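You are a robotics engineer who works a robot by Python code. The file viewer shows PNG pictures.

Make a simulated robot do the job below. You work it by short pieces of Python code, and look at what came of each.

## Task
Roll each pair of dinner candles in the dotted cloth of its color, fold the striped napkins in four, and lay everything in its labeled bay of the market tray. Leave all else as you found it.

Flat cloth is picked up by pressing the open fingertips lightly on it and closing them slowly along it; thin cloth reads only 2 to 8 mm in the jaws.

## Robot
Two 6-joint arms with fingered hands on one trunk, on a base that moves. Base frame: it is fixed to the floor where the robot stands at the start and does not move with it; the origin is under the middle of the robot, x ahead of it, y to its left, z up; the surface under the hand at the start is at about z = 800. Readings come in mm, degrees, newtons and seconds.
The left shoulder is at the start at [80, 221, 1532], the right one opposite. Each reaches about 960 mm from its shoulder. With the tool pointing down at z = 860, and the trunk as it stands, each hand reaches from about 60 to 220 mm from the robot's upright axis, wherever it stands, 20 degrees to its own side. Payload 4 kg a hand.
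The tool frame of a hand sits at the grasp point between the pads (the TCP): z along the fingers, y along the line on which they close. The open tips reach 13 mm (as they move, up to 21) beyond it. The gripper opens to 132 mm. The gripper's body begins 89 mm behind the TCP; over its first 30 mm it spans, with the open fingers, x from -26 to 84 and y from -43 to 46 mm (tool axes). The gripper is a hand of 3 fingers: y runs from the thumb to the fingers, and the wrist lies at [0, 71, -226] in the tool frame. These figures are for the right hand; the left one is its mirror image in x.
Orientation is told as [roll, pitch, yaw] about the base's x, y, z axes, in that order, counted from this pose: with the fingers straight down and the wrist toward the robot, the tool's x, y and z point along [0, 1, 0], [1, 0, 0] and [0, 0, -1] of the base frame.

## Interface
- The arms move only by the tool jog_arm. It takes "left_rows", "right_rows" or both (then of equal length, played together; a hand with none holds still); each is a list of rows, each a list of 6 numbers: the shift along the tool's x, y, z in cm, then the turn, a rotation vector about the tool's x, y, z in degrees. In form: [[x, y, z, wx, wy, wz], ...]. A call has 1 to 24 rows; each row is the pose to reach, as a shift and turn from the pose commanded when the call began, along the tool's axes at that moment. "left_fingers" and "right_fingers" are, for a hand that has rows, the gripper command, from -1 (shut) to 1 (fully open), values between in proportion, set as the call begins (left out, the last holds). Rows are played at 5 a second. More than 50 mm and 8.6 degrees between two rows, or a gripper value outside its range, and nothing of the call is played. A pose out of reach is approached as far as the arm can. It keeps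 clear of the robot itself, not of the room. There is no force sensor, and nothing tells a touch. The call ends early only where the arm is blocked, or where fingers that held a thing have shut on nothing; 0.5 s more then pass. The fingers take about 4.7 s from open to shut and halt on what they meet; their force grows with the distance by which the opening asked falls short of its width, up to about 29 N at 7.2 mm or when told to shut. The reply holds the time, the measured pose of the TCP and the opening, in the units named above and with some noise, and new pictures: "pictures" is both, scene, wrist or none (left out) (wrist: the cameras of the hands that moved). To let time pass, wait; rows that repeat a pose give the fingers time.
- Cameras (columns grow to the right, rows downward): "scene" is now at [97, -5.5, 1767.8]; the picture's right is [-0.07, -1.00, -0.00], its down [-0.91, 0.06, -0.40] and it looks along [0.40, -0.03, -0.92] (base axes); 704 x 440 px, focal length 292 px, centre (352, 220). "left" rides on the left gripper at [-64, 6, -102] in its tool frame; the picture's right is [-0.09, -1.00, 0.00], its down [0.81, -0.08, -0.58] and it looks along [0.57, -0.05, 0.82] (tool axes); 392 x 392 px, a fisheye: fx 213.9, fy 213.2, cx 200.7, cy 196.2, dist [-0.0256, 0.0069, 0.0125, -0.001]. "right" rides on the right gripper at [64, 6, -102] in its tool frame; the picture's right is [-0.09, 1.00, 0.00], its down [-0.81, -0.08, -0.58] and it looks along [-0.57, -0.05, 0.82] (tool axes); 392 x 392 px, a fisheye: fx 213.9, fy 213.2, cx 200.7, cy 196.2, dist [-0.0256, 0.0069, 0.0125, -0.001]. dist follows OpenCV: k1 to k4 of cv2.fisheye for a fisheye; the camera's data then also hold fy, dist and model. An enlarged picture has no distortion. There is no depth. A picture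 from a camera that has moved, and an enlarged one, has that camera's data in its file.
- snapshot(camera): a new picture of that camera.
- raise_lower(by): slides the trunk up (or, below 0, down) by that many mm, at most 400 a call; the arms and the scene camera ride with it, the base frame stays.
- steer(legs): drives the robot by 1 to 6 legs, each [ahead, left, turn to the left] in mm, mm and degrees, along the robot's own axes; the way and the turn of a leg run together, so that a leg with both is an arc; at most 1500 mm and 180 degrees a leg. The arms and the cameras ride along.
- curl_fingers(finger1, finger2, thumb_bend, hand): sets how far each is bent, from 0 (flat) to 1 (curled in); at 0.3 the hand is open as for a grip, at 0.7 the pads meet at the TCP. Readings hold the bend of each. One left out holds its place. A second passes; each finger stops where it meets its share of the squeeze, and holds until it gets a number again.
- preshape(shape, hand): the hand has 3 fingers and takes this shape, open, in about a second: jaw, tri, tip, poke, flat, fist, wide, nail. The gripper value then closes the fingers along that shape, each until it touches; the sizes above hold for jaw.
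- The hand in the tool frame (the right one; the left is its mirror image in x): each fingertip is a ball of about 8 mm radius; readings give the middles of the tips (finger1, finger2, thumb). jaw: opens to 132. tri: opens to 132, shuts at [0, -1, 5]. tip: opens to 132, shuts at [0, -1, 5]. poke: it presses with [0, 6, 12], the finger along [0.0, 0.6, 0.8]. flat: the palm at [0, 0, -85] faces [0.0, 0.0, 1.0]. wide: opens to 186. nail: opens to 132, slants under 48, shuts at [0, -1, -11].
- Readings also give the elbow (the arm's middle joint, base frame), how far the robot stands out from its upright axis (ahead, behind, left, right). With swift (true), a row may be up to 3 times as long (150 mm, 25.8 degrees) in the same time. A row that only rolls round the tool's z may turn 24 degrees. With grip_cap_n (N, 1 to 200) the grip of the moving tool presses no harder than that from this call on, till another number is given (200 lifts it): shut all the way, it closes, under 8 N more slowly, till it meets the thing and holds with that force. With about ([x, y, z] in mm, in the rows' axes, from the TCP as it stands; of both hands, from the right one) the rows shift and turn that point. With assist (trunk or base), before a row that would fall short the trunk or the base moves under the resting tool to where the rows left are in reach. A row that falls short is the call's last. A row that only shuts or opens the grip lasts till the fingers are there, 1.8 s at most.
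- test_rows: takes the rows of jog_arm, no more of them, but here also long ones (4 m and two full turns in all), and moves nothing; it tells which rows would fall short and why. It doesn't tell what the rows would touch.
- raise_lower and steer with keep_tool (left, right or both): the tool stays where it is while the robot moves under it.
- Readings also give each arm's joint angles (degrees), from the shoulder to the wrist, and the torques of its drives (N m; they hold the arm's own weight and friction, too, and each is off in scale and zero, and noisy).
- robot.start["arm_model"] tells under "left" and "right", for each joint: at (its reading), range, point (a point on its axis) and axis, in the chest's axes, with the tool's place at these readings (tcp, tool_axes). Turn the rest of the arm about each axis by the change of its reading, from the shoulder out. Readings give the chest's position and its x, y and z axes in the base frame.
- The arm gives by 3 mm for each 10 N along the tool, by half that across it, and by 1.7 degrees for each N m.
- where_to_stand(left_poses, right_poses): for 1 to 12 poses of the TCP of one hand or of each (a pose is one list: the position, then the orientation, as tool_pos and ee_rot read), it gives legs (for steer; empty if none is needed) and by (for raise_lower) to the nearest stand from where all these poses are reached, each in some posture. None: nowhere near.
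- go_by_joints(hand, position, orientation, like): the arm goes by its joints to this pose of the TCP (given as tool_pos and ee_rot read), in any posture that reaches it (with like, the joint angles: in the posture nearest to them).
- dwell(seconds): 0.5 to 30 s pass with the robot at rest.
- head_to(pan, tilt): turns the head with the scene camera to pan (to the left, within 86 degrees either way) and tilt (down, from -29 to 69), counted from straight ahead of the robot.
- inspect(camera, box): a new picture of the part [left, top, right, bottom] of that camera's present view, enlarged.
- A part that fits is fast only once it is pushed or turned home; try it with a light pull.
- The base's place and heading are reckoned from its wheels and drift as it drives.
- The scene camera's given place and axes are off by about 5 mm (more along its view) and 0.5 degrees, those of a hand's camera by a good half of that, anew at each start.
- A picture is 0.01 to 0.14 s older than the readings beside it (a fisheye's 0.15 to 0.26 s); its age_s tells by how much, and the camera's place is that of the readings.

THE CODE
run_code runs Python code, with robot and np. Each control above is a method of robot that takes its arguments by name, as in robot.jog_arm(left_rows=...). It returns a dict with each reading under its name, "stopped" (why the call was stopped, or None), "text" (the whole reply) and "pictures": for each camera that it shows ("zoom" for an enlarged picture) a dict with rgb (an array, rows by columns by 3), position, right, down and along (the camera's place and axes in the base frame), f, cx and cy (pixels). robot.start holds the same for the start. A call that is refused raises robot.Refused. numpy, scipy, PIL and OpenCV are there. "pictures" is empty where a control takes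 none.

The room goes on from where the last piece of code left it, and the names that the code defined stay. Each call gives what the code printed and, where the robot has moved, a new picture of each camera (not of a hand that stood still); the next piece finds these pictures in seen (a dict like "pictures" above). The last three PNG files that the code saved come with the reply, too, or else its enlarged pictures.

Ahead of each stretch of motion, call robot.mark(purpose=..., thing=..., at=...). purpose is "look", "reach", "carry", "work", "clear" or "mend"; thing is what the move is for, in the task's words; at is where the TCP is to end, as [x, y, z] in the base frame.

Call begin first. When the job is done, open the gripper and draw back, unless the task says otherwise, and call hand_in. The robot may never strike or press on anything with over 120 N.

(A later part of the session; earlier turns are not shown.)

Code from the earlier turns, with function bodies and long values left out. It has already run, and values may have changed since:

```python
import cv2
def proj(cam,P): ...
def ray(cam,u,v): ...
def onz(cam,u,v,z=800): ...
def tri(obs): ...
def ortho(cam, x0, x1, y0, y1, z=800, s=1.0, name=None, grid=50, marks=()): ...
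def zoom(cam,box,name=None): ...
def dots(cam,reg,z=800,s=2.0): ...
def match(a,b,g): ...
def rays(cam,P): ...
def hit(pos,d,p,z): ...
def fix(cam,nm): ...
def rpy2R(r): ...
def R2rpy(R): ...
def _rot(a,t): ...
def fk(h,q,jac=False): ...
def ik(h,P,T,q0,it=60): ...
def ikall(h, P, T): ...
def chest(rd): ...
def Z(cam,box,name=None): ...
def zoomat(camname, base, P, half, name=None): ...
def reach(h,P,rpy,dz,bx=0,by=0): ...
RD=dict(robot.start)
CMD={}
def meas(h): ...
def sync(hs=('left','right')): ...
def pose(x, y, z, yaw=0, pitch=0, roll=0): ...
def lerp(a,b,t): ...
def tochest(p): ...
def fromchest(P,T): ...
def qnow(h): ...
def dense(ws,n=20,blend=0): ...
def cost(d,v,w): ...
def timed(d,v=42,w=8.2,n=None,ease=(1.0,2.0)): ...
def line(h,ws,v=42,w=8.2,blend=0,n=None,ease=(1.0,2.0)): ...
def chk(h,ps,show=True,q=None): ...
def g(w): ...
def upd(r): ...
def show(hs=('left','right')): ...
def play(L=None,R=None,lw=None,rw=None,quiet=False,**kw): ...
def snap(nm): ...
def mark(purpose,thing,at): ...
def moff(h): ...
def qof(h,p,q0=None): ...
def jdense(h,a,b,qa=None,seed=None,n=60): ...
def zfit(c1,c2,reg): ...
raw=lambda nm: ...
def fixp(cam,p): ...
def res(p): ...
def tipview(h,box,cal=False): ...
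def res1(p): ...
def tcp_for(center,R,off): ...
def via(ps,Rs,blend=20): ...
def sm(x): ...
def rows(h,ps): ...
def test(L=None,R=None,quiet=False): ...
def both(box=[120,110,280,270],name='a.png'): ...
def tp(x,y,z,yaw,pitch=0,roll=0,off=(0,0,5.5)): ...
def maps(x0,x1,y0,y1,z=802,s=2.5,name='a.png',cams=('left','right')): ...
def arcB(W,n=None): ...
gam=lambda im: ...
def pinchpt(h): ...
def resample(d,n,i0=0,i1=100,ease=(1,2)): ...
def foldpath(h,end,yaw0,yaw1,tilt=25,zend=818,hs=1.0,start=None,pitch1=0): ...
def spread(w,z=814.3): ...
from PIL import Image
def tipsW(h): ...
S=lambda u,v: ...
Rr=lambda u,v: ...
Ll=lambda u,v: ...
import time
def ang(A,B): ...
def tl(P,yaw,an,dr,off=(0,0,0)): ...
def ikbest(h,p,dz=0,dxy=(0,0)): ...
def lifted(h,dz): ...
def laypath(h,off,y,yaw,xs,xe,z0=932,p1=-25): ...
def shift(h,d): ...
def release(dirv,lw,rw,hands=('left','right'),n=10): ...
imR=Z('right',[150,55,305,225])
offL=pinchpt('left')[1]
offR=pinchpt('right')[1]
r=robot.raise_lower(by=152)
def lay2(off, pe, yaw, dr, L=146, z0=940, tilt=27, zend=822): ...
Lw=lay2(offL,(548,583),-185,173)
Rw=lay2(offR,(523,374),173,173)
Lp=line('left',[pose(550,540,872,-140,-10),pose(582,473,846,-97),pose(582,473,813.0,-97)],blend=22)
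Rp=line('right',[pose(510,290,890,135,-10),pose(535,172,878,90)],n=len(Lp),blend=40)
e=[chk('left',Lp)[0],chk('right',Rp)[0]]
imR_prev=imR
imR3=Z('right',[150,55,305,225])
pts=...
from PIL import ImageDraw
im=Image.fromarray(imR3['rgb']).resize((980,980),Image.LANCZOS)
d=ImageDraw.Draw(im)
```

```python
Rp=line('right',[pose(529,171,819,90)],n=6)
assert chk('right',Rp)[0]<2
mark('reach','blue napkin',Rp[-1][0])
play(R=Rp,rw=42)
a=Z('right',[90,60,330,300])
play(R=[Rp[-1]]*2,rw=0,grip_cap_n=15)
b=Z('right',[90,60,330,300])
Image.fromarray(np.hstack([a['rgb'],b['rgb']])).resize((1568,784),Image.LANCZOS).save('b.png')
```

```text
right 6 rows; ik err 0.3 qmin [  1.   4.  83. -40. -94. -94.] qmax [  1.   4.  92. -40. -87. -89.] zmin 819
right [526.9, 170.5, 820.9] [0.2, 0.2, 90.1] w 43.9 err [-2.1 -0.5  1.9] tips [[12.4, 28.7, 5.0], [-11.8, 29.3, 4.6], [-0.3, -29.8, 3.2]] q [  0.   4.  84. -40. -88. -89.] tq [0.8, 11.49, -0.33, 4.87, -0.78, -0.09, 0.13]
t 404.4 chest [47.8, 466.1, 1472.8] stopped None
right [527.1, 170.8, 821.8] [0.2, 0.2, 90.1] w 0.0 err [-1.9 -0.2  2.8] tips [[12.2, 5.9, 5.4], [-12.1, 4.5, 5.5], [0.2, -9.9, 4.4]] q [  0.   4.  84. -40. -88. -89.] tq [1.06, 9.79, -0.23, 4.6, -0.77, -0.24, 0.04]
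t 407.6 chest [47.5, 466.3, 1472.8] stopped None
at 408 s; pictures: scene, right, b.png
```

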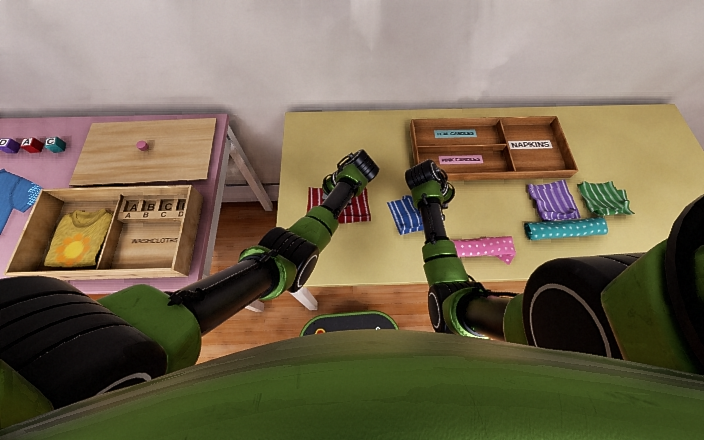

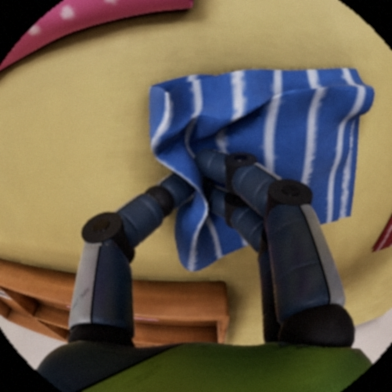

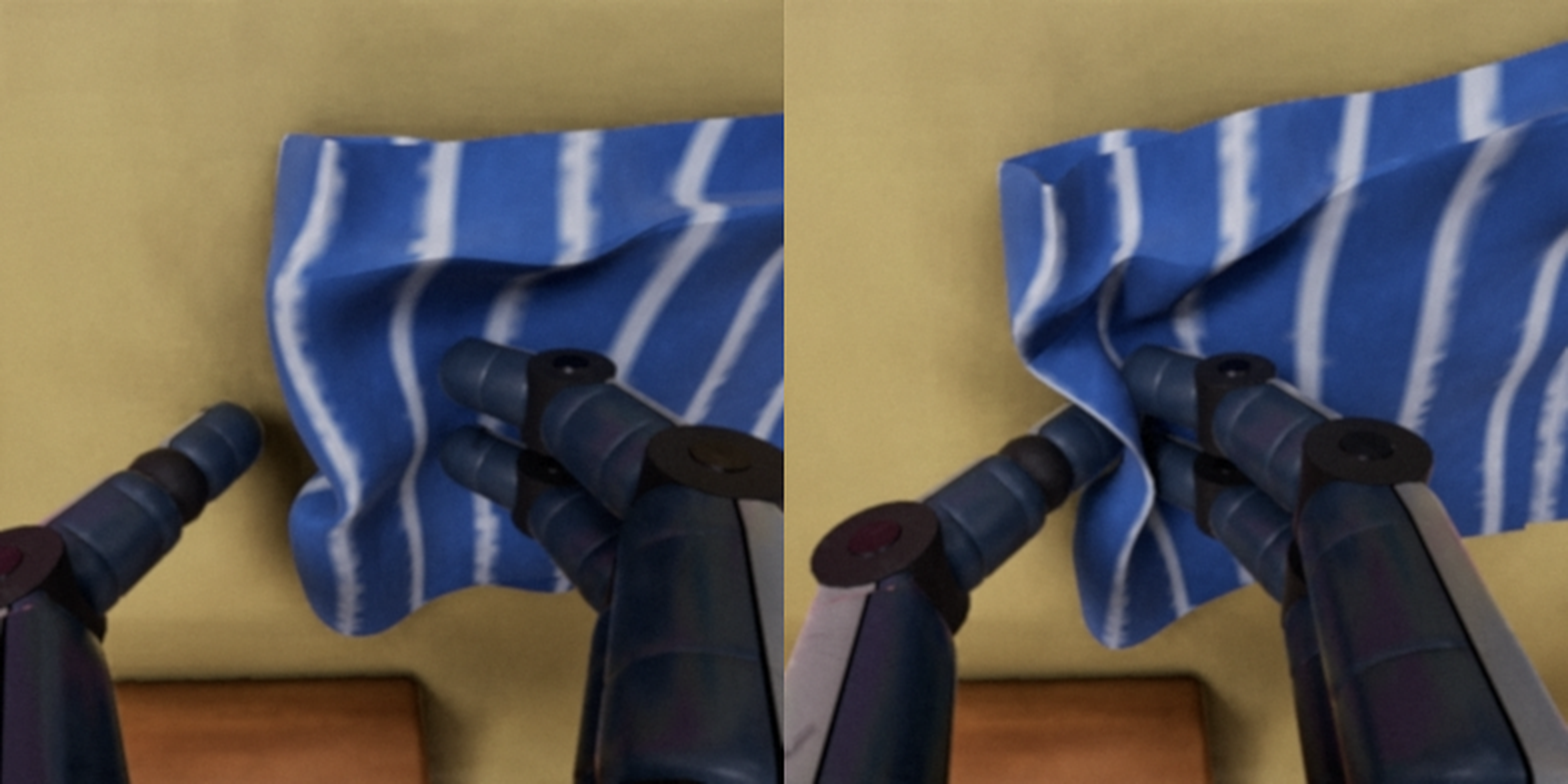

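```python
offL=pinchpt('left')[1]; offR=pinchpt('right')[1]
Lw=[tp(582,475,870,-99,-2,0,offL),tp(570,505,935,-125,-6,0,offL),tp(540,590,975,-180,-5,0,offL)]
Rw=[tp(527,190,868,92,0,0,offR),tp(527,240,935,120,-4,0,offR),tp(540,340,975,180,-5,0,offR)]
Lp=line('left',Lw,n=17,blend=30); Rp=line('right',Rw,n=17,blend=30)
e=[chk('left',Lp)[0],chk('right',Rp)[0]]; assert max(e)<2
test(L=Lp,R=Rp,quiet=True)
mark('carry','red and blue napkins',[720,-230,830])
play(L=Lp,R=Rp)
time.sleep(0.5)
a=snap('left'); b=snap('right')
Image.fromarray(np.hstack([a['rgb'],b['rgb']])).resize((1568,784),Image.LANCZOS).save('b.png')
imS=Z('scene',[270,150,430,260],'c.png')
```

```text
left 17 rows; ik err 0.2 qmin [ -33.   -5.   54.  -43. -103. -164.] qmax [-17.  26. 118. -13. -71. -64.] zmin 828
right 17 rows; ik err 0.1 qmin [ -16.   -5.   86.  -40.  -94. -164.] qmax [ -0.   3. 119. -12. -71. -90.] zmin 834
left [536.6, 589.4, 980.4] [0.0, 5.2, -179.8] w 0.0 err [-0.7 -0.6  0.6] tips [[-11.3, 5.3, 5.2], [12.4, 4.5, 6.3], [0.6, -7.9, 4.3]] q [ -17.   -5.  119.  -13.  -70. -163.] tq [0.62, 8.25, 1.35, 6.95, -0.18, 0.8, -0.06]
right [536.0, 340.5, 981.1] [0.0, 4.8, 179.9] w 0.0 err [-1.2  0.5  1.3] tips [[12.1, 3.4, 4.9], [-12.1, 4.5, 5.5], [0.0, -7.0, 4.4]] q [ -16.   -5.  119.  -12.  -71. -164.] tq [0.8, 8.23, -0.21, 5.58, -0.21, 0.7, 0.13]
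t 411.5 chest [47.3, 467.1, 1472.7] stopped None
at 412 s; pictures: scene, right, left, b.png, c.png
```

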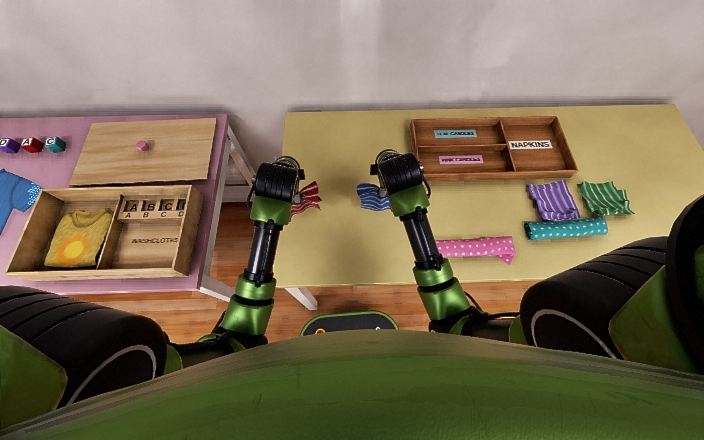

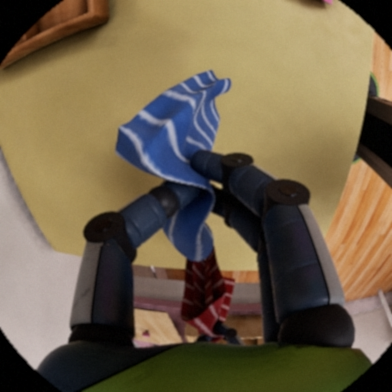

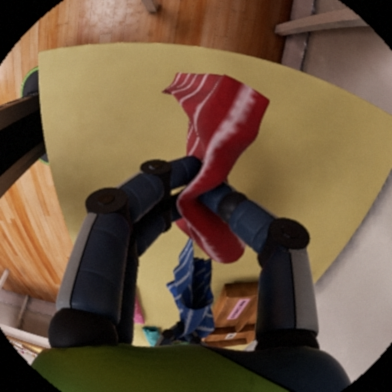

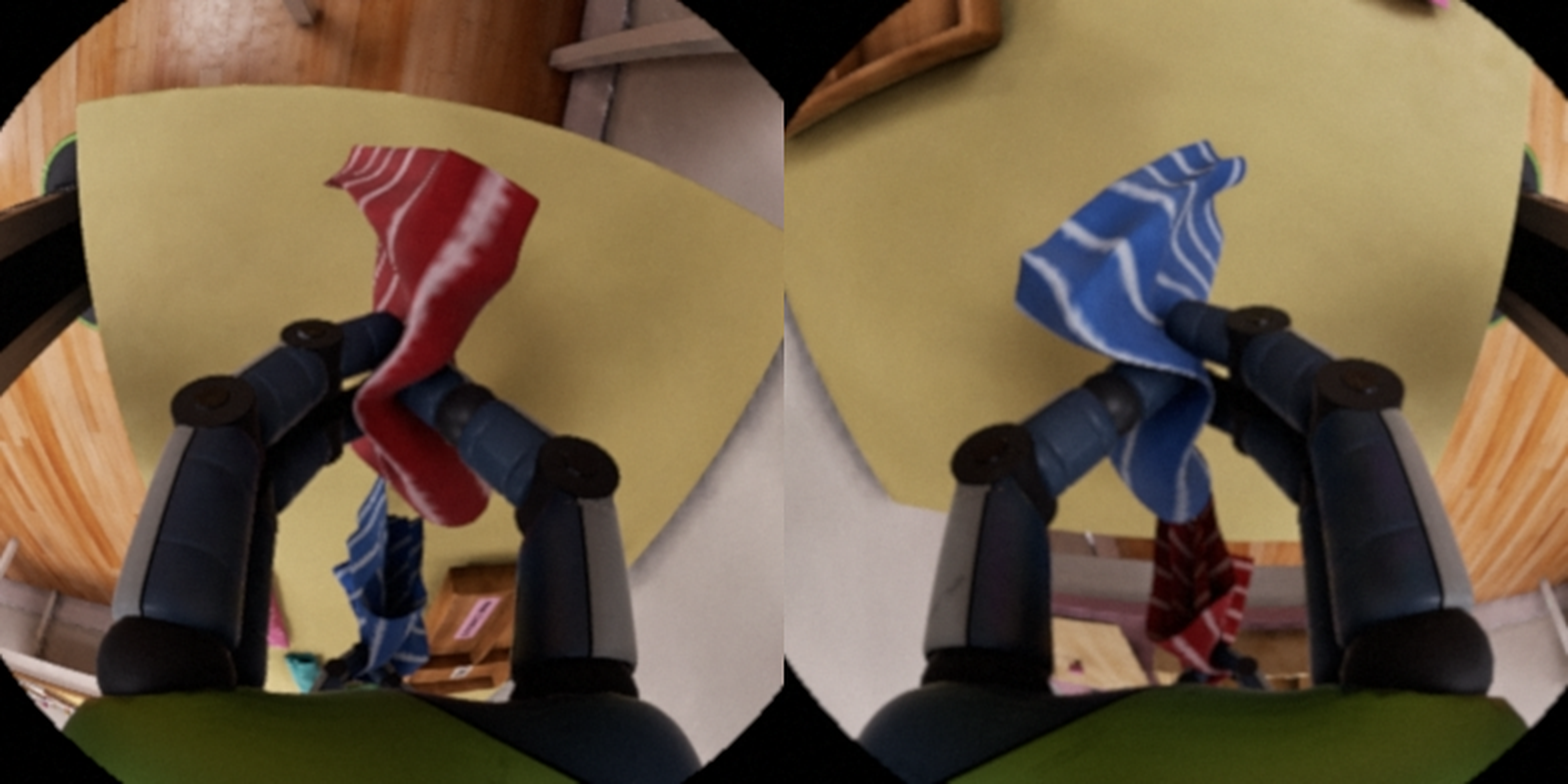

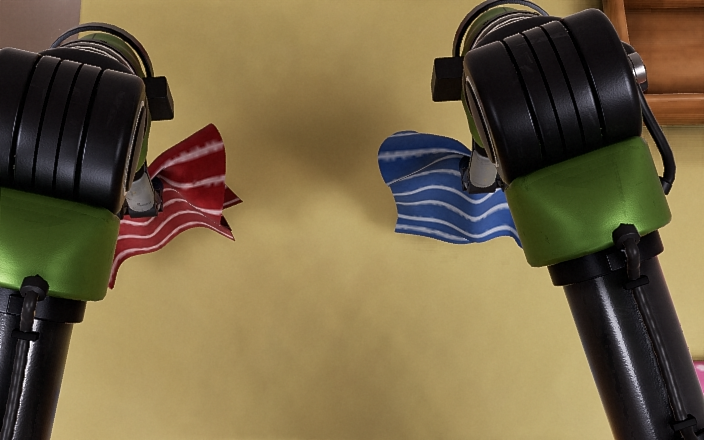

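```python
show()
print(offL,offR)
```

```text
left [536.6, 589.4, 980.4] [0.0, 5.2, -179.8] w 0.0 err [-0.7 -0.6  0.6] tips [[-11.3, 5.3, 5.2], [12.4, 4.5, 6.3], [0.6, -7.9, 4.3]] q [ -17.   -5.  119.  -13.  -70. -163.] tq [0.62, 8.25, 1.35, 6.95, -0.18, 0.8, -0.06]
right [536.0, 340.5, 981.1] [0.0, 4.8, 179.9] w 0.0 err [-1.2  0.5  1.3] tips [[12.1, 3.4, 4.9], [-12.1, 4.5, 5.5], [0.0, -7.0, 4.4]] q [ -16.   -5.  119.  -12.  -71. -164.] tq [0.8, 8.23, -0.21, 5.58, -0.21, 0.7, 0.13]
t 411.5 chest [47.3, 467.1, 1472.7] stopped None
[ 0.   -2.23  5.  ] [ 0.   -2.35  5.  ]
at 412 s; pictures: none, as the robot has not moved
```

```python
s=snap('scene'); Image.fromarray(s['rgb']).resize((1408,880),Image.LANCZOS).save('s.png')
a=snap('left'); b=snap('right')
Image.fromarray(np.hstack([a['rgb'],b['rgb']])).resize((1568,784),Image.LANCZOS).save('a.png')
print({k:v for k,v in RD.items() if k not in ('text',)})
print(s['position'],s['along'])
```

```text
{'stopped': None, 'clock': 411.5, 'left_tool_pos': [536.6, 589.4, 980.4], 'left_ee_rot': [0.0, 5.2, -179.8], 'left_gripper_width': 0.0, 'left_shape': 'jaw', 'left_bend': [0.71, 0.71, 0.7], 'left_fingertips': [[-11.3, 5.3, 5.2], [12.4, 4.5, 6.3], [0.6, -7.9, 4.3]], 'left_joint angles': [-17.2, -4.9, 0.0, 118.8, -13.0, -70.3, -163.1], 'left_joint torques': [0.62, 8.25, 1.35, 6.95, -0.18, 0.8, -0.06], 'left_elbow': [130.0, 686.0, 1096.0], 'right_tool_pos': [536.0, 340.5, 981.1], 'right_ee_rot': [0.0, 4.8, 179.9], 'right_gripper_width': 0.0, 'right_shape': 'jaw', 'right_bend': [0.72, 0.71, 0.71], 'right_fingertips': [[12.1, 3.4, 4.9], [-12.1, 4.5, 5.5], [0.0, -7.0, 4.4]], 'right_joint angles': [-16.4, -4.9, 0.0, 119.0, -12.3, -70.8, -164.0], 'right_joint torques': [0.8, 8.23, -0.21, 5.58, -0.21, 0.7, 0.13], 'right_elbow': [129.9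, 248.0, 1096.0], 'trunk travel left (down, up)': [-725.0, 115.0], 'robot x, y, heading': [44.1, 465.5, -0.1], 'stands out': [540.0, 290.0, 310.0, 310.0], 'chest position': [47.3, 467.1, 1472.7], 'chest axes': [[1.0, 0.0001, -0.0016], [-0.0001, 1.0, 0.0001], [0.0016, -0.0001, 1.0]], 'head pan, tilt': [-3.9, 66.3], 'pictures': {'scene': {'position': array([  97. ,   -5.5, 1767.8]), 'right': array([-0.07, -1.  , -0.  ]), 'down': array([-0.91,  0.06, -0.4 ]), 'along': array([ 0.4 , -0.03, -0.92]), 'f': 292.0, 'cx': 352.0, 'cy': 220.0, 'age_s': 0.036, 'rgb': array([[[192, 179, 177],
        [196, 183, 181],
        [196, 182, 180],
        ...,
        [181, 168, 164],
        [181, 167, 164],
        [181, 168, 163]],

       [[192, 181, 177],
        [195, 182, 179],
        [194, 181, 178],
        ...,
        [179, 167, 164],
        [180, 167, 164],
        [181, 169, 164]],

       [[195, 184, 181],
        [196, 185, 182],
        [196, 184, 181],
        ...,
        [181, 169, 165],
        [182, 168, 165],
        [183, 169, 166]],

       ...,

       [[ 57,  55,  38],
        [ 55,  53,  35],
        [ 58,  56,  38],
        ...,
        [ 69,  90,  36],
        [ 68,  89,  35],
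        [ 66,  86,  34]],

       [[ 62,  59,  42],
        [ 51,  48,  31],
        [ 54,  51,  35],
        ...,
        [ 71,  92,  38],
        [ 71,  92,  38],
        [ 68,  89,  36]],

       [[ 47,  46,  29],
        [ 49,  48,  32],
        [ 51,  49,  33],
        ...,
        [ 70,  92,  37],
        [ 74,  96,  42],
        [ 71,  93,  39]]], shape=(440, 704, 3), dtype=uint8)}, 'right': {'position': array([ 591.2, -285.8, 1007.9]), 'right': array([ 1.  , -0.09, -0.  ]), 'down': array([-0.08, -0.81,  0.57]), 'along': array([-0.05, -0.57, -0.82]), 'f': 213.9, 'cx': 200.7, 'cy': 196.2, 'fy': 213.2, 'dist': array([-0.03,  0.01,  0.01, -0.  ]), 'model': 'fisheye', 'age_s': 0.224, 'rgb': array([[[0, 0, 0],
        [0, 0, 0],
        [2, 2, 1],
        ...,
        [0, 0, 0],
        [0, 0, 0],
        [0, 0, 0]],

       [[0, 0, 0],
        [0, 0, 1],
        [1, 0, 0],
        ...,
        [0, 1, 0],
        [1, 1, 1],
        [0, 0, 0]],

       [[0, 0, 0],
        [0, 0, 1],
        [1, 0, 0],
        ...,
        [0, 0, 0],
        [1, 1, 1],
        [1, 0, 0]],

       ...,

       [[0, 0, 0],
        [0, 0, 0],
        [0, 0, 0],
        ...,
        [0, 0, 0],
        [0, 0, 0],
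        [1, 1, 1]],

       [[1, 0, 0],
        [1, 0, 0],
        [0, 0, 0],
        ...,
        [0, 0, 0],
        [0, 1, 0],
        [0, 0, 0]],

       [[2, 4, 3],
        [0, 1, 1],
        [1, 3, 2],
        ...,
        [0, 0, 0],
        [0, 0, 0],
        [1, 0, 0]]], shape=(392, 392, 3), dtype=uint8)}, 'left': {'position': array([ 656.4,   21.1, 1094.5]), 'right': array([-1.  , -0.09,  0.  ]), 'down': array([-0.07,  0.81,  0.58]), 'along': array([-0.05,  0.57, -0.82]), 'f': 213.9, 'cx': 200.7, 'cy': 196.2, 'fy': 213.2, 'dist': array([-0.03,  0.01,  0.01, -0.  ]), 'model': 'fisheye', 'age_s': 0.213, 'rgb': array([[[1, 1, 2],
        [2, 0, 1],
        [1, 0, 0],
        ...,
        [0, 1, 1],
        [0, 2, 1],
        [0, 0, 0]],

       [[0, 2, 0],
        [1, 0, 1],
        [1, 1, 0],
        ...,
        [0, 0, 0],
        [0, 0, 0],
        [2, 2, 2]],

       [[0, 0, 1],
        [0, 0, 0],
        [0, 1, 1],
        ...,
        [1, 1, 1],
        [1, 1, 0],
        [1, 2, 2]],

       ...,

       [[0, 0, 0],
        [0, 0, 0],
        [1, 0, 0],
        ...,
        [0, 0, 0],
        [0, 0, 0],
        [0, 0, 0]],

       [[0, 0, 0],
        [1, 1, 0],
        [1, 2, 2],
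        ...,
        [1, 1, 0],
        [0, 0, 0],
        [0, 0, 0]],

       [[0, 0, 0],
        [0, 0, 0],
        [0, 0, 0],
        ...,
        [0, 1, 0],
        [2, 2, 1],
        [2, 2, 0]]], shape=(392, 392, 3), dtype=uint8)}}, 'arm_model': {'left': {'at': [-11.88, 56.89, 0.0, 16.08, 8.21, -112.01, 12.23], 'range': [[-107.0, 107.0], [-66.0, 124.0], [0.0, 0.0], [2.0, 147.0], [-164.0, 164.0], [-115.0, 115.0], [-172.0, 172.0]], 'point': [[73.8, 222.1, 103.9], [74.2, 222.0, 0.3], [166.6, 202.5, -60.8], [402.5, 152.9, -171.5], [494.3, 133.6, -239.4], [712.2, 87.8, -306.7], [667.5, 87.7, -360.6]], 'axis': [[-0.0038, 0.0008, 1.0], [-0.2059, -0.9786, 0.0], [0.0, 0.0, 0.0], [-0.2059, -0.9786, 0.0], [-0.9368, 0.1971, 0.289], [-0.1634, -0.9771, 0.1366], [0.6379, 0.001, 0.7702]], 'slides': [False, False, False, False, False, False, False], 'tcp': [642.9, 87.5, -532.7], 'tool_axes': [[0.0003, 1.0, -0.0015], [1.0, -0.0002, 0.0064], [0.0064, -0.0015, -1.0]]}, 'right': {'at': [12.68, 39.5, 0.0, 34.26, -8.78, -112.63, -13.18], 'range': [[-107.0, 107.0], [-66.0, 124.0], [0.0, 0.0], [2.0, 147.0], [-164.0, 164.0], [-115.0, 115.0], [-172.0, 172.0]], 'point': [[73.8, -219.6, 104.2], [74.2, -219.7, 0.6], [144.3, -235.4, -85.9], [336.5, -278.6, -263.6], [428.9, -299.4, -330.3], [647.0, -348.5, -394.5], [602.3, -348.5, -448.4]], 'axis': [[0.0038, -0.0008, -1.0], [-0.2195, -0.9756, -0.0001], [0.0, 0.0, 0.0], [-0.2195, -0.9756, -0.0001], [0.9377, -0.2109, -0.276], [-0.1758, -0.9734, 0.1466], [-0.6374, -0.001, -0.7705]], 'slides': [False, False, False, False, False, False, False], 'tcp': [577.8, -348.8, -620.6], 'tool_axes': [[0.0002, 1.0, -0.0014], [1.0, -0.0002, 0.007], [0.007, -0.0014, -1.0]]}}, "left joints allow a turn about the tool's z of": [0.0, -80.0], "right joints allow a turn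 about the tool's z of": [80.0, 0.0]}
[ 135.05  461.91 1702.32] [ 0.4  -0.03 -0.92]
at 412 s; pictures: s.png, a.png
```

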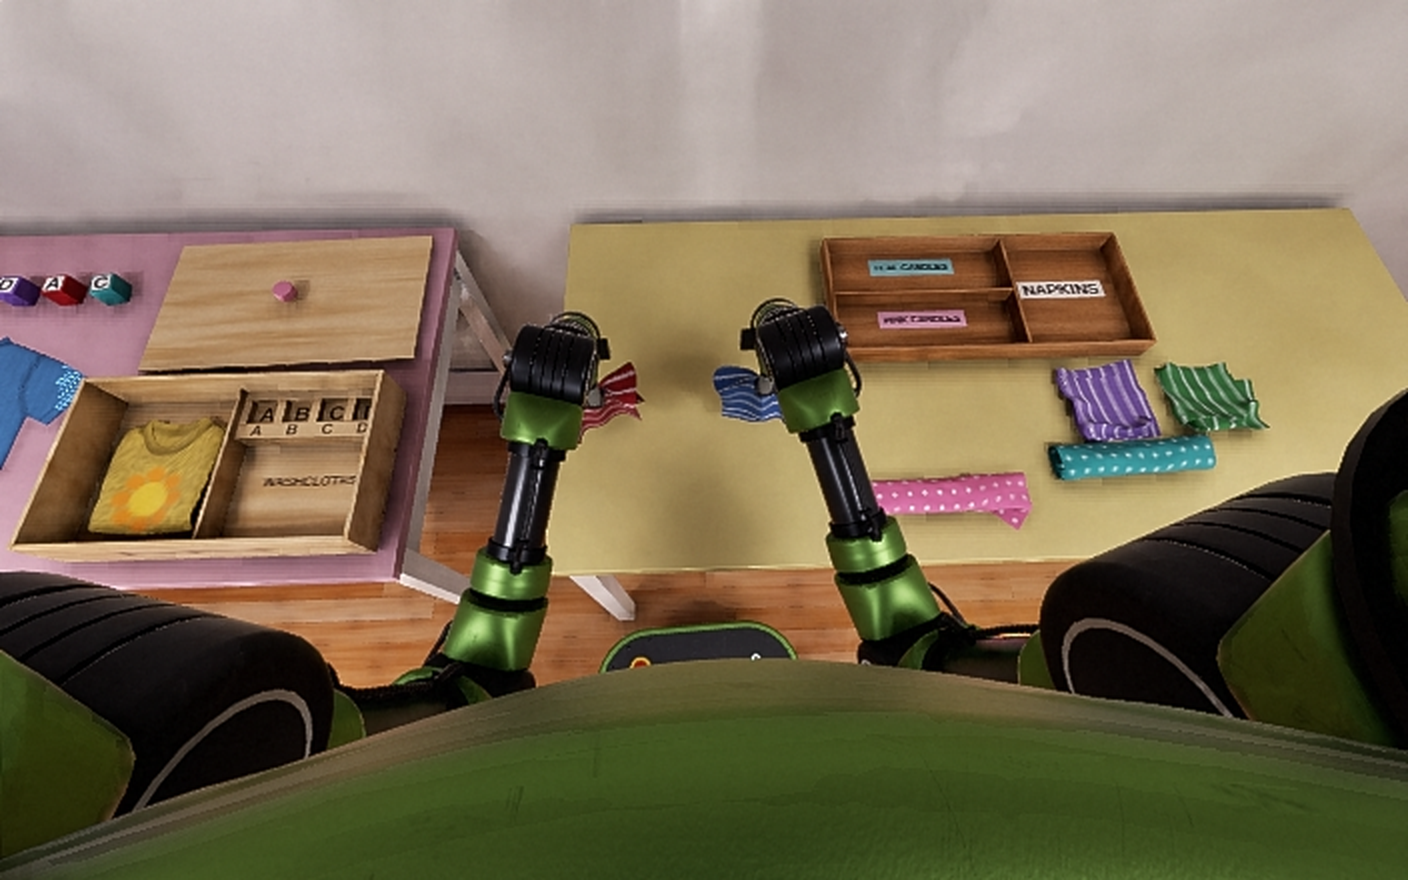

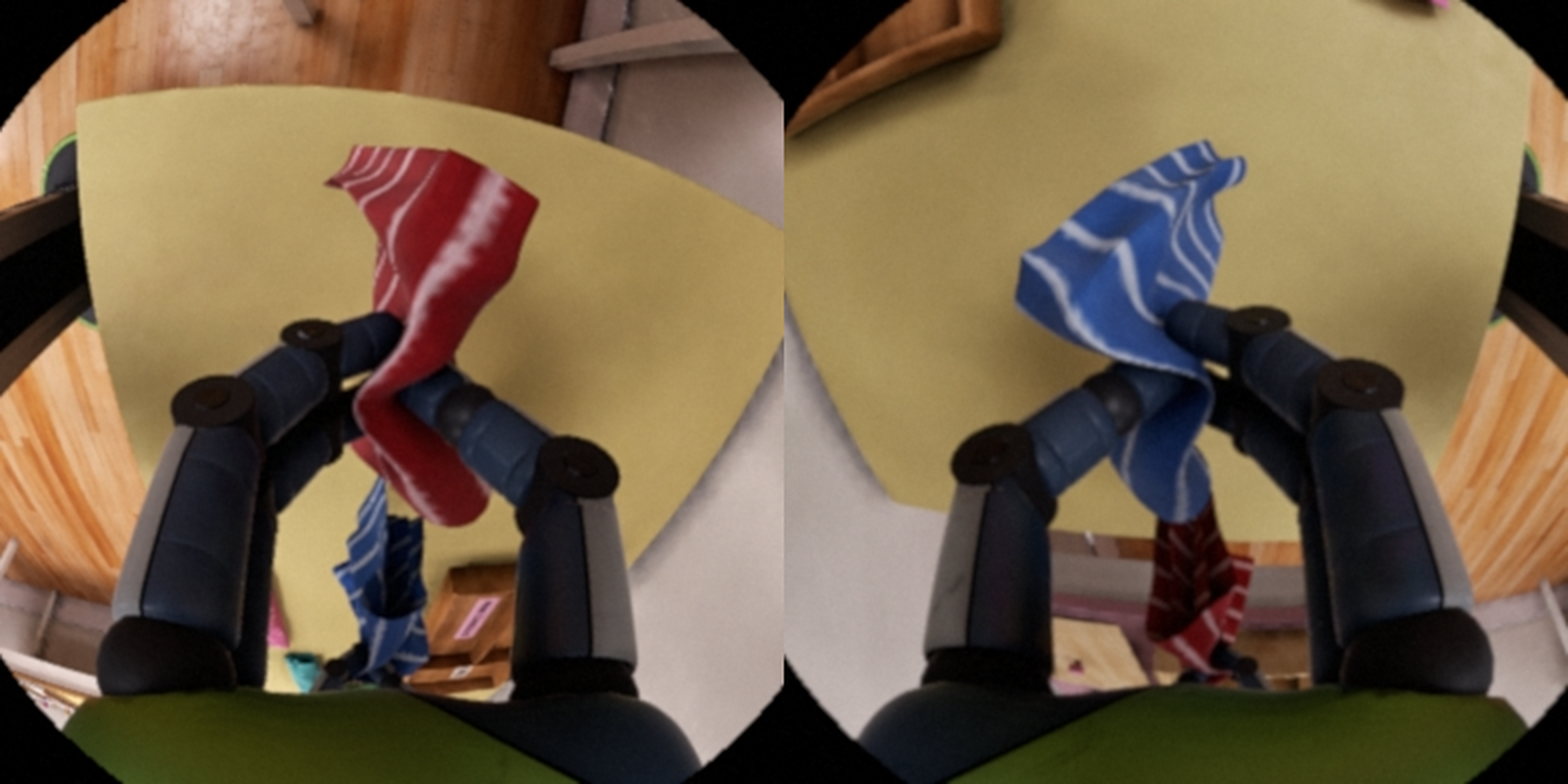

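```python
a=Z('left',[150,225,250,345]); b=Z('right',[160,235,260,355])
print(a['rgb'].shape)
# orthographic side views on the plane y=const through each pack
def side(cam,y,x0,x1,z0,z1,s=4):
    H=int((z1-z0)*s); W=int((x1-x0)*s)
    X=x0+np.arange(W)/s; Zz=z1-np.arange(H)/s
    P=np.stack(np.broadcast_arrays(X[None,:],np.full((H,W),y),Zz[:,None]),-1)
    uv=proj(cam,P).astype(np.float32)
    im=cv2.remap(np.ascontiguousarray(cam['rgb']),uv[...,0],uv[...,1],cv2.INTER_CUBIC)
    for z in range(int(np.ceil(z0/20)*20),z1,20):
        r=int((z1-z)*s); cv2.line(im,(0,r),(12,r),(255,255,255),1); cv2.putText(im,str(z),(14,r+4),0,.4,(255,255,255),1)
    for x in range(int(np.ceil(x0/20)*20),x1,20):
        c=int((x-x0)*s); cv2.line(im,(c,0),(c,12),(255,255,255),1); cv2.putText(im,str(x),(c-10,24),0,.4,(255,255,255),1)
    return im
Image.fromarray(np.hstack([side(a,400,460,620,820,1010),side(b,530,460,620,820,1010)])).save('a.png')
```

```text
(392, 392, 3)
at 412 s; pictures: a.png
```

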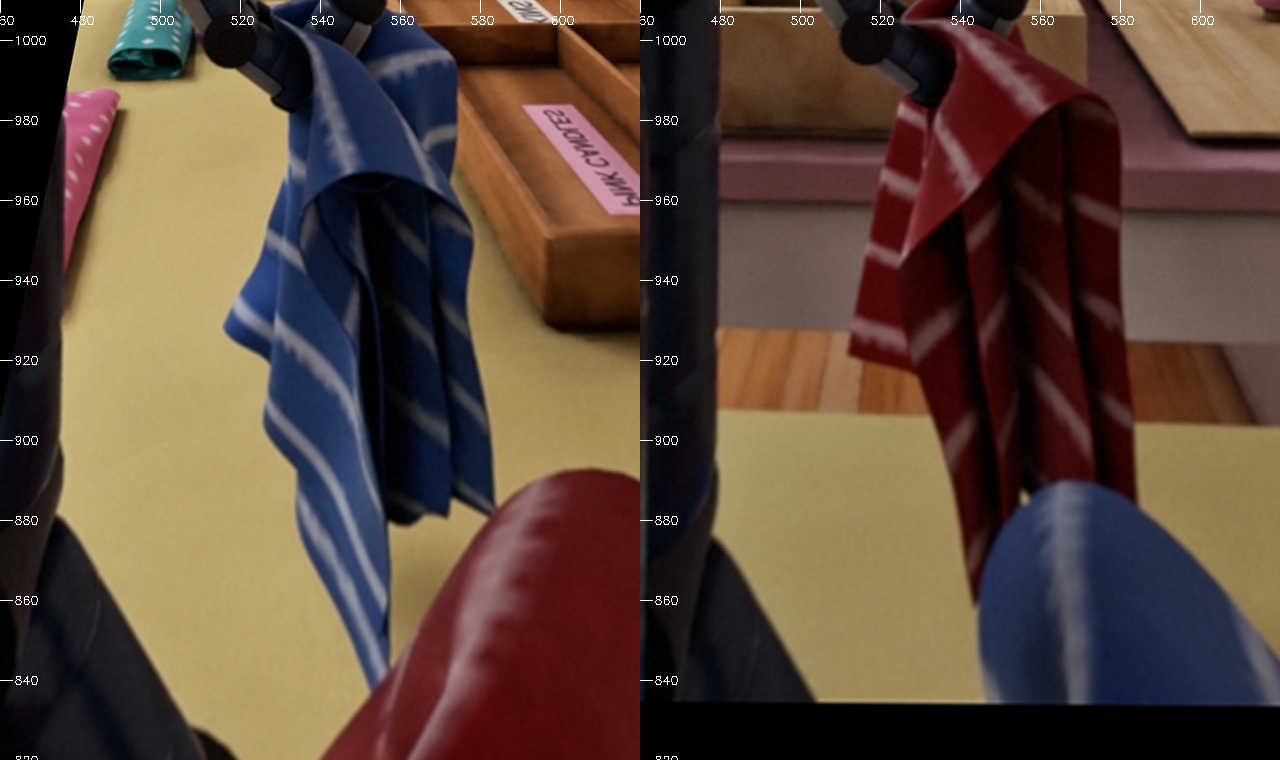

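```python
bx,by=RD['robot x, y, heading'][:2]
for B in ((120,-290),(130,-300)):
  for dz in (0,-40):
    d=(B[0]-bx,B[1]-by); print('base',B,'dz',dz)
    for nm,h,p in (('red start','left',tp(660,-250,985,-182,-5,0,offL)),('red end','left',tp(800,-257,828,-182,10,0,offL)),('red rel','left',tp(815,-257,880,-182,5,0,offL)),
               ('blue start','right',tp(840,-260,1000,178,-5,0,offR)),('blue end','right',tp(690,-253,845,178,-15,0,offR)),
               ('purple pick','left',pose(542,-215,817,-90)),('green pick R','right',pose(533,-395,817,90)),('green pick L','left',pose(533,-395,817,-90)),('purple pick R','right',pose(542,-215,817,90))):
        print('  ',nm,ikbest(h,p,dz,d))
```

```text
base (120, -290) dz 0
   red start [[-26, 7, 108, -18, -73, -157]]
   red end [[-18, 48, 17, -13, -37, -155]]
   red rel [[-18, 37, 46, -12, -50, -158]]
   blue start [[-25, 37, 63, -21, -61, -150]]
   blue end [[-36, 10, 76, -43, -47, -123]]
   purple pick [[-33, 4, 83, -35, -108, -62]]
   green pick R [[-29, 0, 87, -36, -106, -65]]
   green pick L [[-50, 24, 54, -26, -110, -42]]
   purple pick R [[-47, 20, 61, -28, -110, -46]]
base (120, -290) dz -40
   red start [[-26, 9, 112, -17, -79, -159]]
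   red end [[-18, 39, 41, -10, -51, -159]]
   red rel [[-18, 36, 55, -11, -58, -160]]
   blue start [[-25, 38, 68, -20, -66, -152]]
   blue end [[-36, 9, 84, -39, -52, -129]]
   purple pick [[-33, 3, 90, -36, -113, -66]]
   green pick R [[-29, 0, 94, -37, -112, -70]]
   green pick L []
   purple pick R []
base (130, -300) dz 0
   red start [[-26, 5, 110, -17, -73, -158]]
   red end [[-18, 40, 32, -11, -44, -158]]
   red rel [[-18, 34, 51, -11, -52, -160]]
   blue start [[-26, 36, 65, -22, -62, -149]]
   blue end [[-38, 10, 77, -44, -48, -121]]
   purple pick [[-32, 2, 85, -35, -108, -62]]
   green pick R [[-31, 0, 88, -35, -107, -64]]
   green pick L [[-50, 22, 59, -26, -111, -42]]
   purple pick R [[-49, 21, 60, -27, -111, -44]]
base (130, -300) dz -40
   red start [[-26, 7, 114, -17, -79, -160]]
   red end [[-18, 36, 47, -9, -54, -161]]
   red rel [[-18, 33, 60, -10, -59, -162]]
   blue start [[-26, 38, 70, -21, -67, -151]]
   blue end [[-38, 9, 84, -40, -53, -127]]
   purple pick [[-32, 1, 93, -36, -113, -67]]
   green pick R [[-31, -1, 95, -37, -113, -68]]
   green pick L []
   purple pick R []
at 412 s; pictures: none, as the robot has not moved
```

```python
bx,by=RD['robot x, y, heading'][:2]
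D_=np.array([128-bx,-295-by])
mark('carry','red and blue striped napkins to the NAPKINS bay',(660,-250,1005))
L=line('left',[tp(655-D_[0],-252-D_[1],1003,-182,-5,0,offL)],v=30)
R=line('right',[tp(690-D_[0],-465-D_[1],1008,179,-5,0,offR)],v=30,n=len(L))
chk('left',L); chk('right',R)
play(L,R)
r=robot.steer(legs=[[float(D_[0]),float(D_[1]),0]]); upd(r); sync(); show(); print(RD['robot x, y, heading'],RD['stopped'])
```

```text
left 5 rows; ik err 0.1 qmin [ -27.   -3.  112.  -18.  -76. -163.] qmax [ -19.    6.  118.  -14.  -72. -158.] zmin 984
right 5 rows; ik err 2.0 qmin [ -15.   -3.  113.  -11.  -74. -172.] qmax [  -7.    5.  118.   -6.  -71. -166.] zmin 984
left [567.3, 507.6, 1008.9] [-0.2, 5.0, 178.3] w 0.0 err [-1.1 -1.   1.1] tips [[-11.3, 5.3, 5.2], [12.4, 4.5, 6.3], [0.6, -7.9, 4.3]] q [ -27.    5.  112.  -18.  -76. -157.] tq [1.71, 10.66, 0.72, 6.0, -0.27, 0.8, -0.01]
right [602.3, 295.5, 1013.9] [0.2, 4.9, 178.9] w 0.0 err [-1.  -0.   1.1] tips [[12.1, 3.4, 4.9], [-12.1, 4.5, 5.5], [0.0, -7.0, 4.4]] q [  -8.    5.  114.   -7.  -74. -172.] tq [1.06, 12.08, -0.23, 5.11, -0.14, 0.59, -0.01]
t 413.6 chest [47.8, 466.9, 1472.7] stopped None
left [654.9, -266.7, 1008.8] [-0.2, 5.0, 179.1] w 0.0 err [0. 0. 0.] tips [[-11.3, 5.3, 5.2], [12.4, 4.5, 6.3], [0.6, -7.9, 4.3]] q [ -27.    5.  112.  -18.  -76. -157.] tq [0.17, 10.27, 1.47, 7.35, -0.4, 0.59, -0.04]
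right [692.6, -478.6, 1014.0] [0.1, 4.9, 179.7] w 0.0 err [0. 0. 0.] tips [[12.1, 3.4, 4.9], [-12.1, 4.5, 5.5], [0.0, -7.0, 4.4]] q [  -8.    5.  114.   -7.  -74. -172.] tq [0.7, 11.36, -0.39, 5.72, -0.17, 0.69, 0.07]
t 418.5 chest [136.1, -315.3, 1472.7] stopped None
[131.8, -314.5, 0.9] None
at 419 s; pictures: scene, right, left
```

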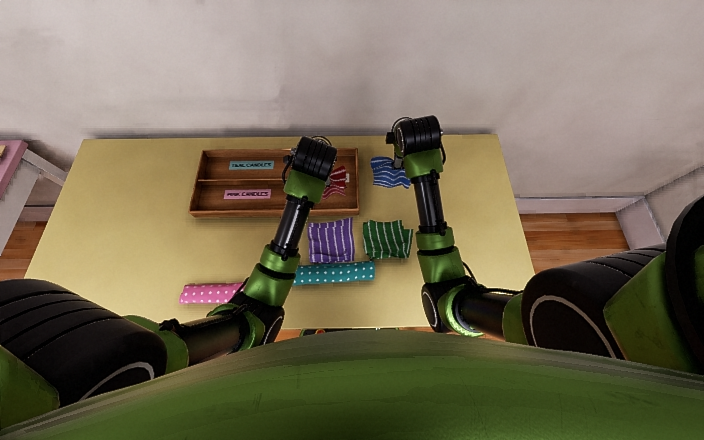

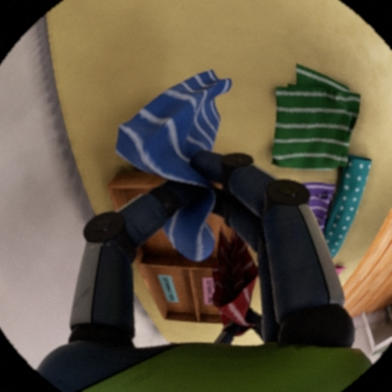

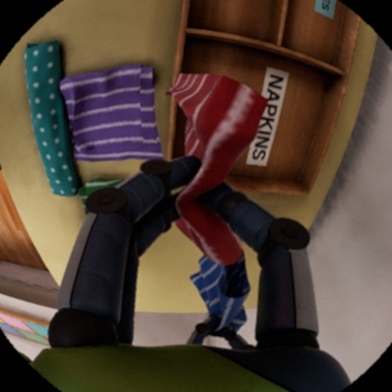

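```python
cl=snap('left'); cr=snap('right'); cs=Z('scene',[270,125,430,285])
ims=[ortho(c,600,920,-420,-100,848,2.0,None,20,marks=[pinchpt('left')[0]]) for c in (cl,cs)]
Image.fromarray(np.hstack(ims)).save('a.png')
b=Z('right',[190,215,270,335])
Image.fromarray(np.hstack([side(b,-330,570,730,840,1030),side(Z('left',[180,235,270,345]),-420,610,770,840,1030)])).save('b.png')
```

```text
at 419 s; pictures: a.png, b.png
```

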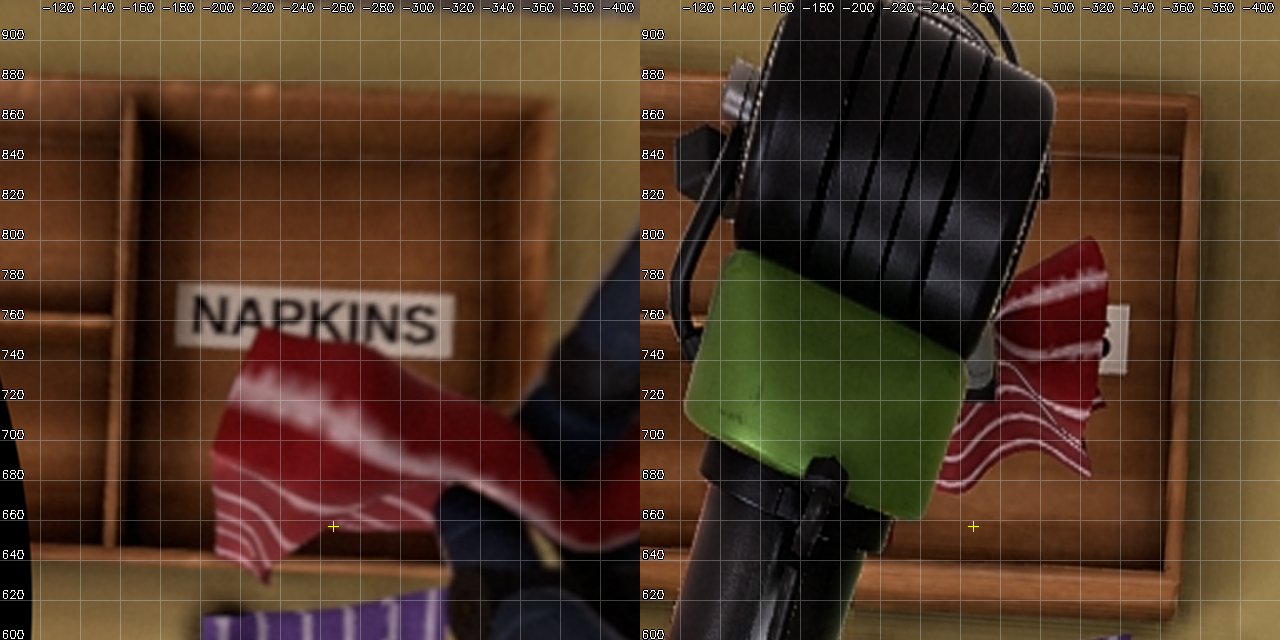

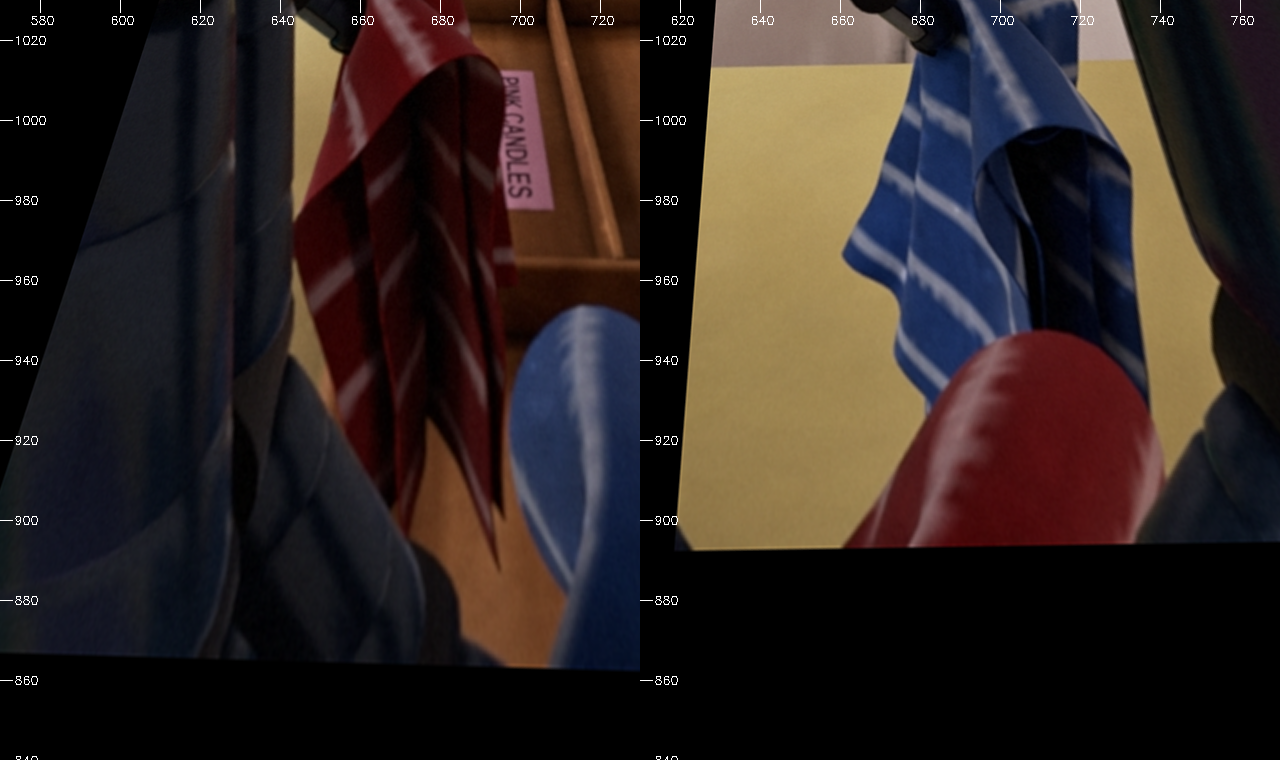

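```python
mark('carry','red striped napkin into the NAPKINS bay',(800,-265,833))
W=[tp(668,-261,962,-182,-4,0,offL),tp(674,-261,934,-182,-2,0,offL),tp(716,-262,898,-182,4,0,offL),tp(778,-264,841,-182,10,0,offL),tp(801,-265,828,-182,11,0,offL)]
L=line('left',W,v=22,blend=12)
chk('left',L); 
if test(L=L): play(L)
```

```text
left 13 rows; ik err 0.2 qmin [ -26.    5.   30.  -18.  -75. -161.] qmax [ -18.   41.  111.   -9.  -44. -157.] zmin 833
every row is in reach
left fingertips at the last pose, as now bent (base frame): [[794.0, -253.0, 830.0], [794.0, -277.0, 829.0], [807.0, -265.0, 828.0]]
left [800.6, -264.9, 833.9] [0.4, -10.8, 178.0] w 0.0 err [0.8 0.  0.6] tips [[-11.3, 5.3, 5.2], [12.4, 4.5, 6.3], [0.6, -7.9, 4.3]] q [ -18.   40.   32.  -10.  -44. -160.] tq [-0.25, 20.66, 1.4, 6.57, -0.04, 0.45, -0.07]
t 423.2 chest [137.1, -314.6, 1472.7] stopped None
at 423 s; pictures: scene, left
```

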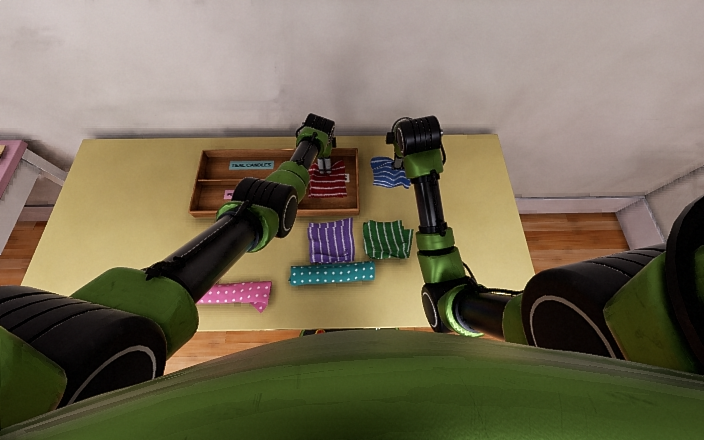

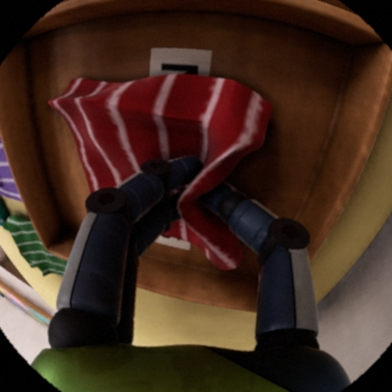

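```python
cl=snap('left'); cs=Z('scene',[290,135,370,215])
ims=[ortho(c,620,900,-400,-120,815,2.6,None,20,marks=[pinchpt('left')[0]]) for c in (cl,cs)]
Image.fromarray(np.hstack(ims)).save('a.png')
```

```text
at 423 s; pictures: a.png
```

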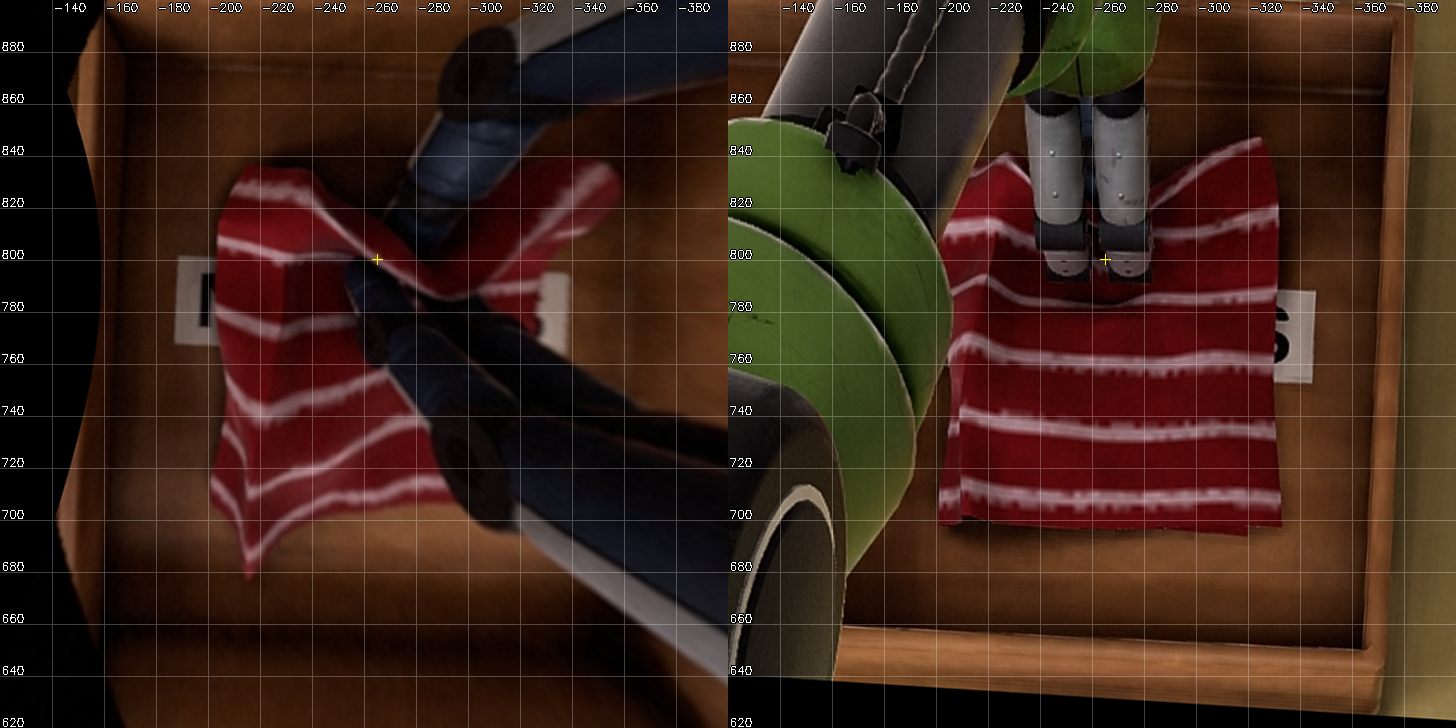

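```python
mark('clear','red striped napkin',(790,-240,920))
W=[tp(808,-265,839,-182,10,0,offL),tp(819,-265,851,-182,7,0,offL),tp(822,-265,880,-182,2,0,offL),tp(785,-235,925,-176,-3,0,offL)]
L=[shift('left',[1,0,1])]+line('left',W,v=15,blend=8)
chk('left',L)
if test(L=L,quiet=True): play(L,lw=44)
cl=snap('left'); cs=Z('scene',[290,135,370,215])
ims=[ortho(c,620,900,-400,-120,815,2.6,None,20,marks=[pinchpt('left')[0]]) for c in (cl,cs)]
Image.fromarray(np.hstack(ims)).save('a.png')
```

```text
left 11 rows; ik err 0.1 qmin [ -18.   20.   31.  -16.  -59. -160.] qmax [ -18.   41.   79.  -10.  -44. -156.] zmin 834
left [782.1, -234.6, 930.3] [0.0, 2.9, -176.2] w 43.7 err [-0.4  0.6  0.4] tips [[-11.7, 30.5, 4.9], [12.7, 30.6, 4.7], [0.4, -31.2, 4.0]] q [ -18.   20.   79.  -16.  -59. -156.] tq [0.13, 17.2, 1.69, 5.84, -0.29, 0.47, 0.03]
t 425.8 chest [136.7, -314.5, 1472.7] stopped None
at 426 s; pictures: scene, left, a.png
```

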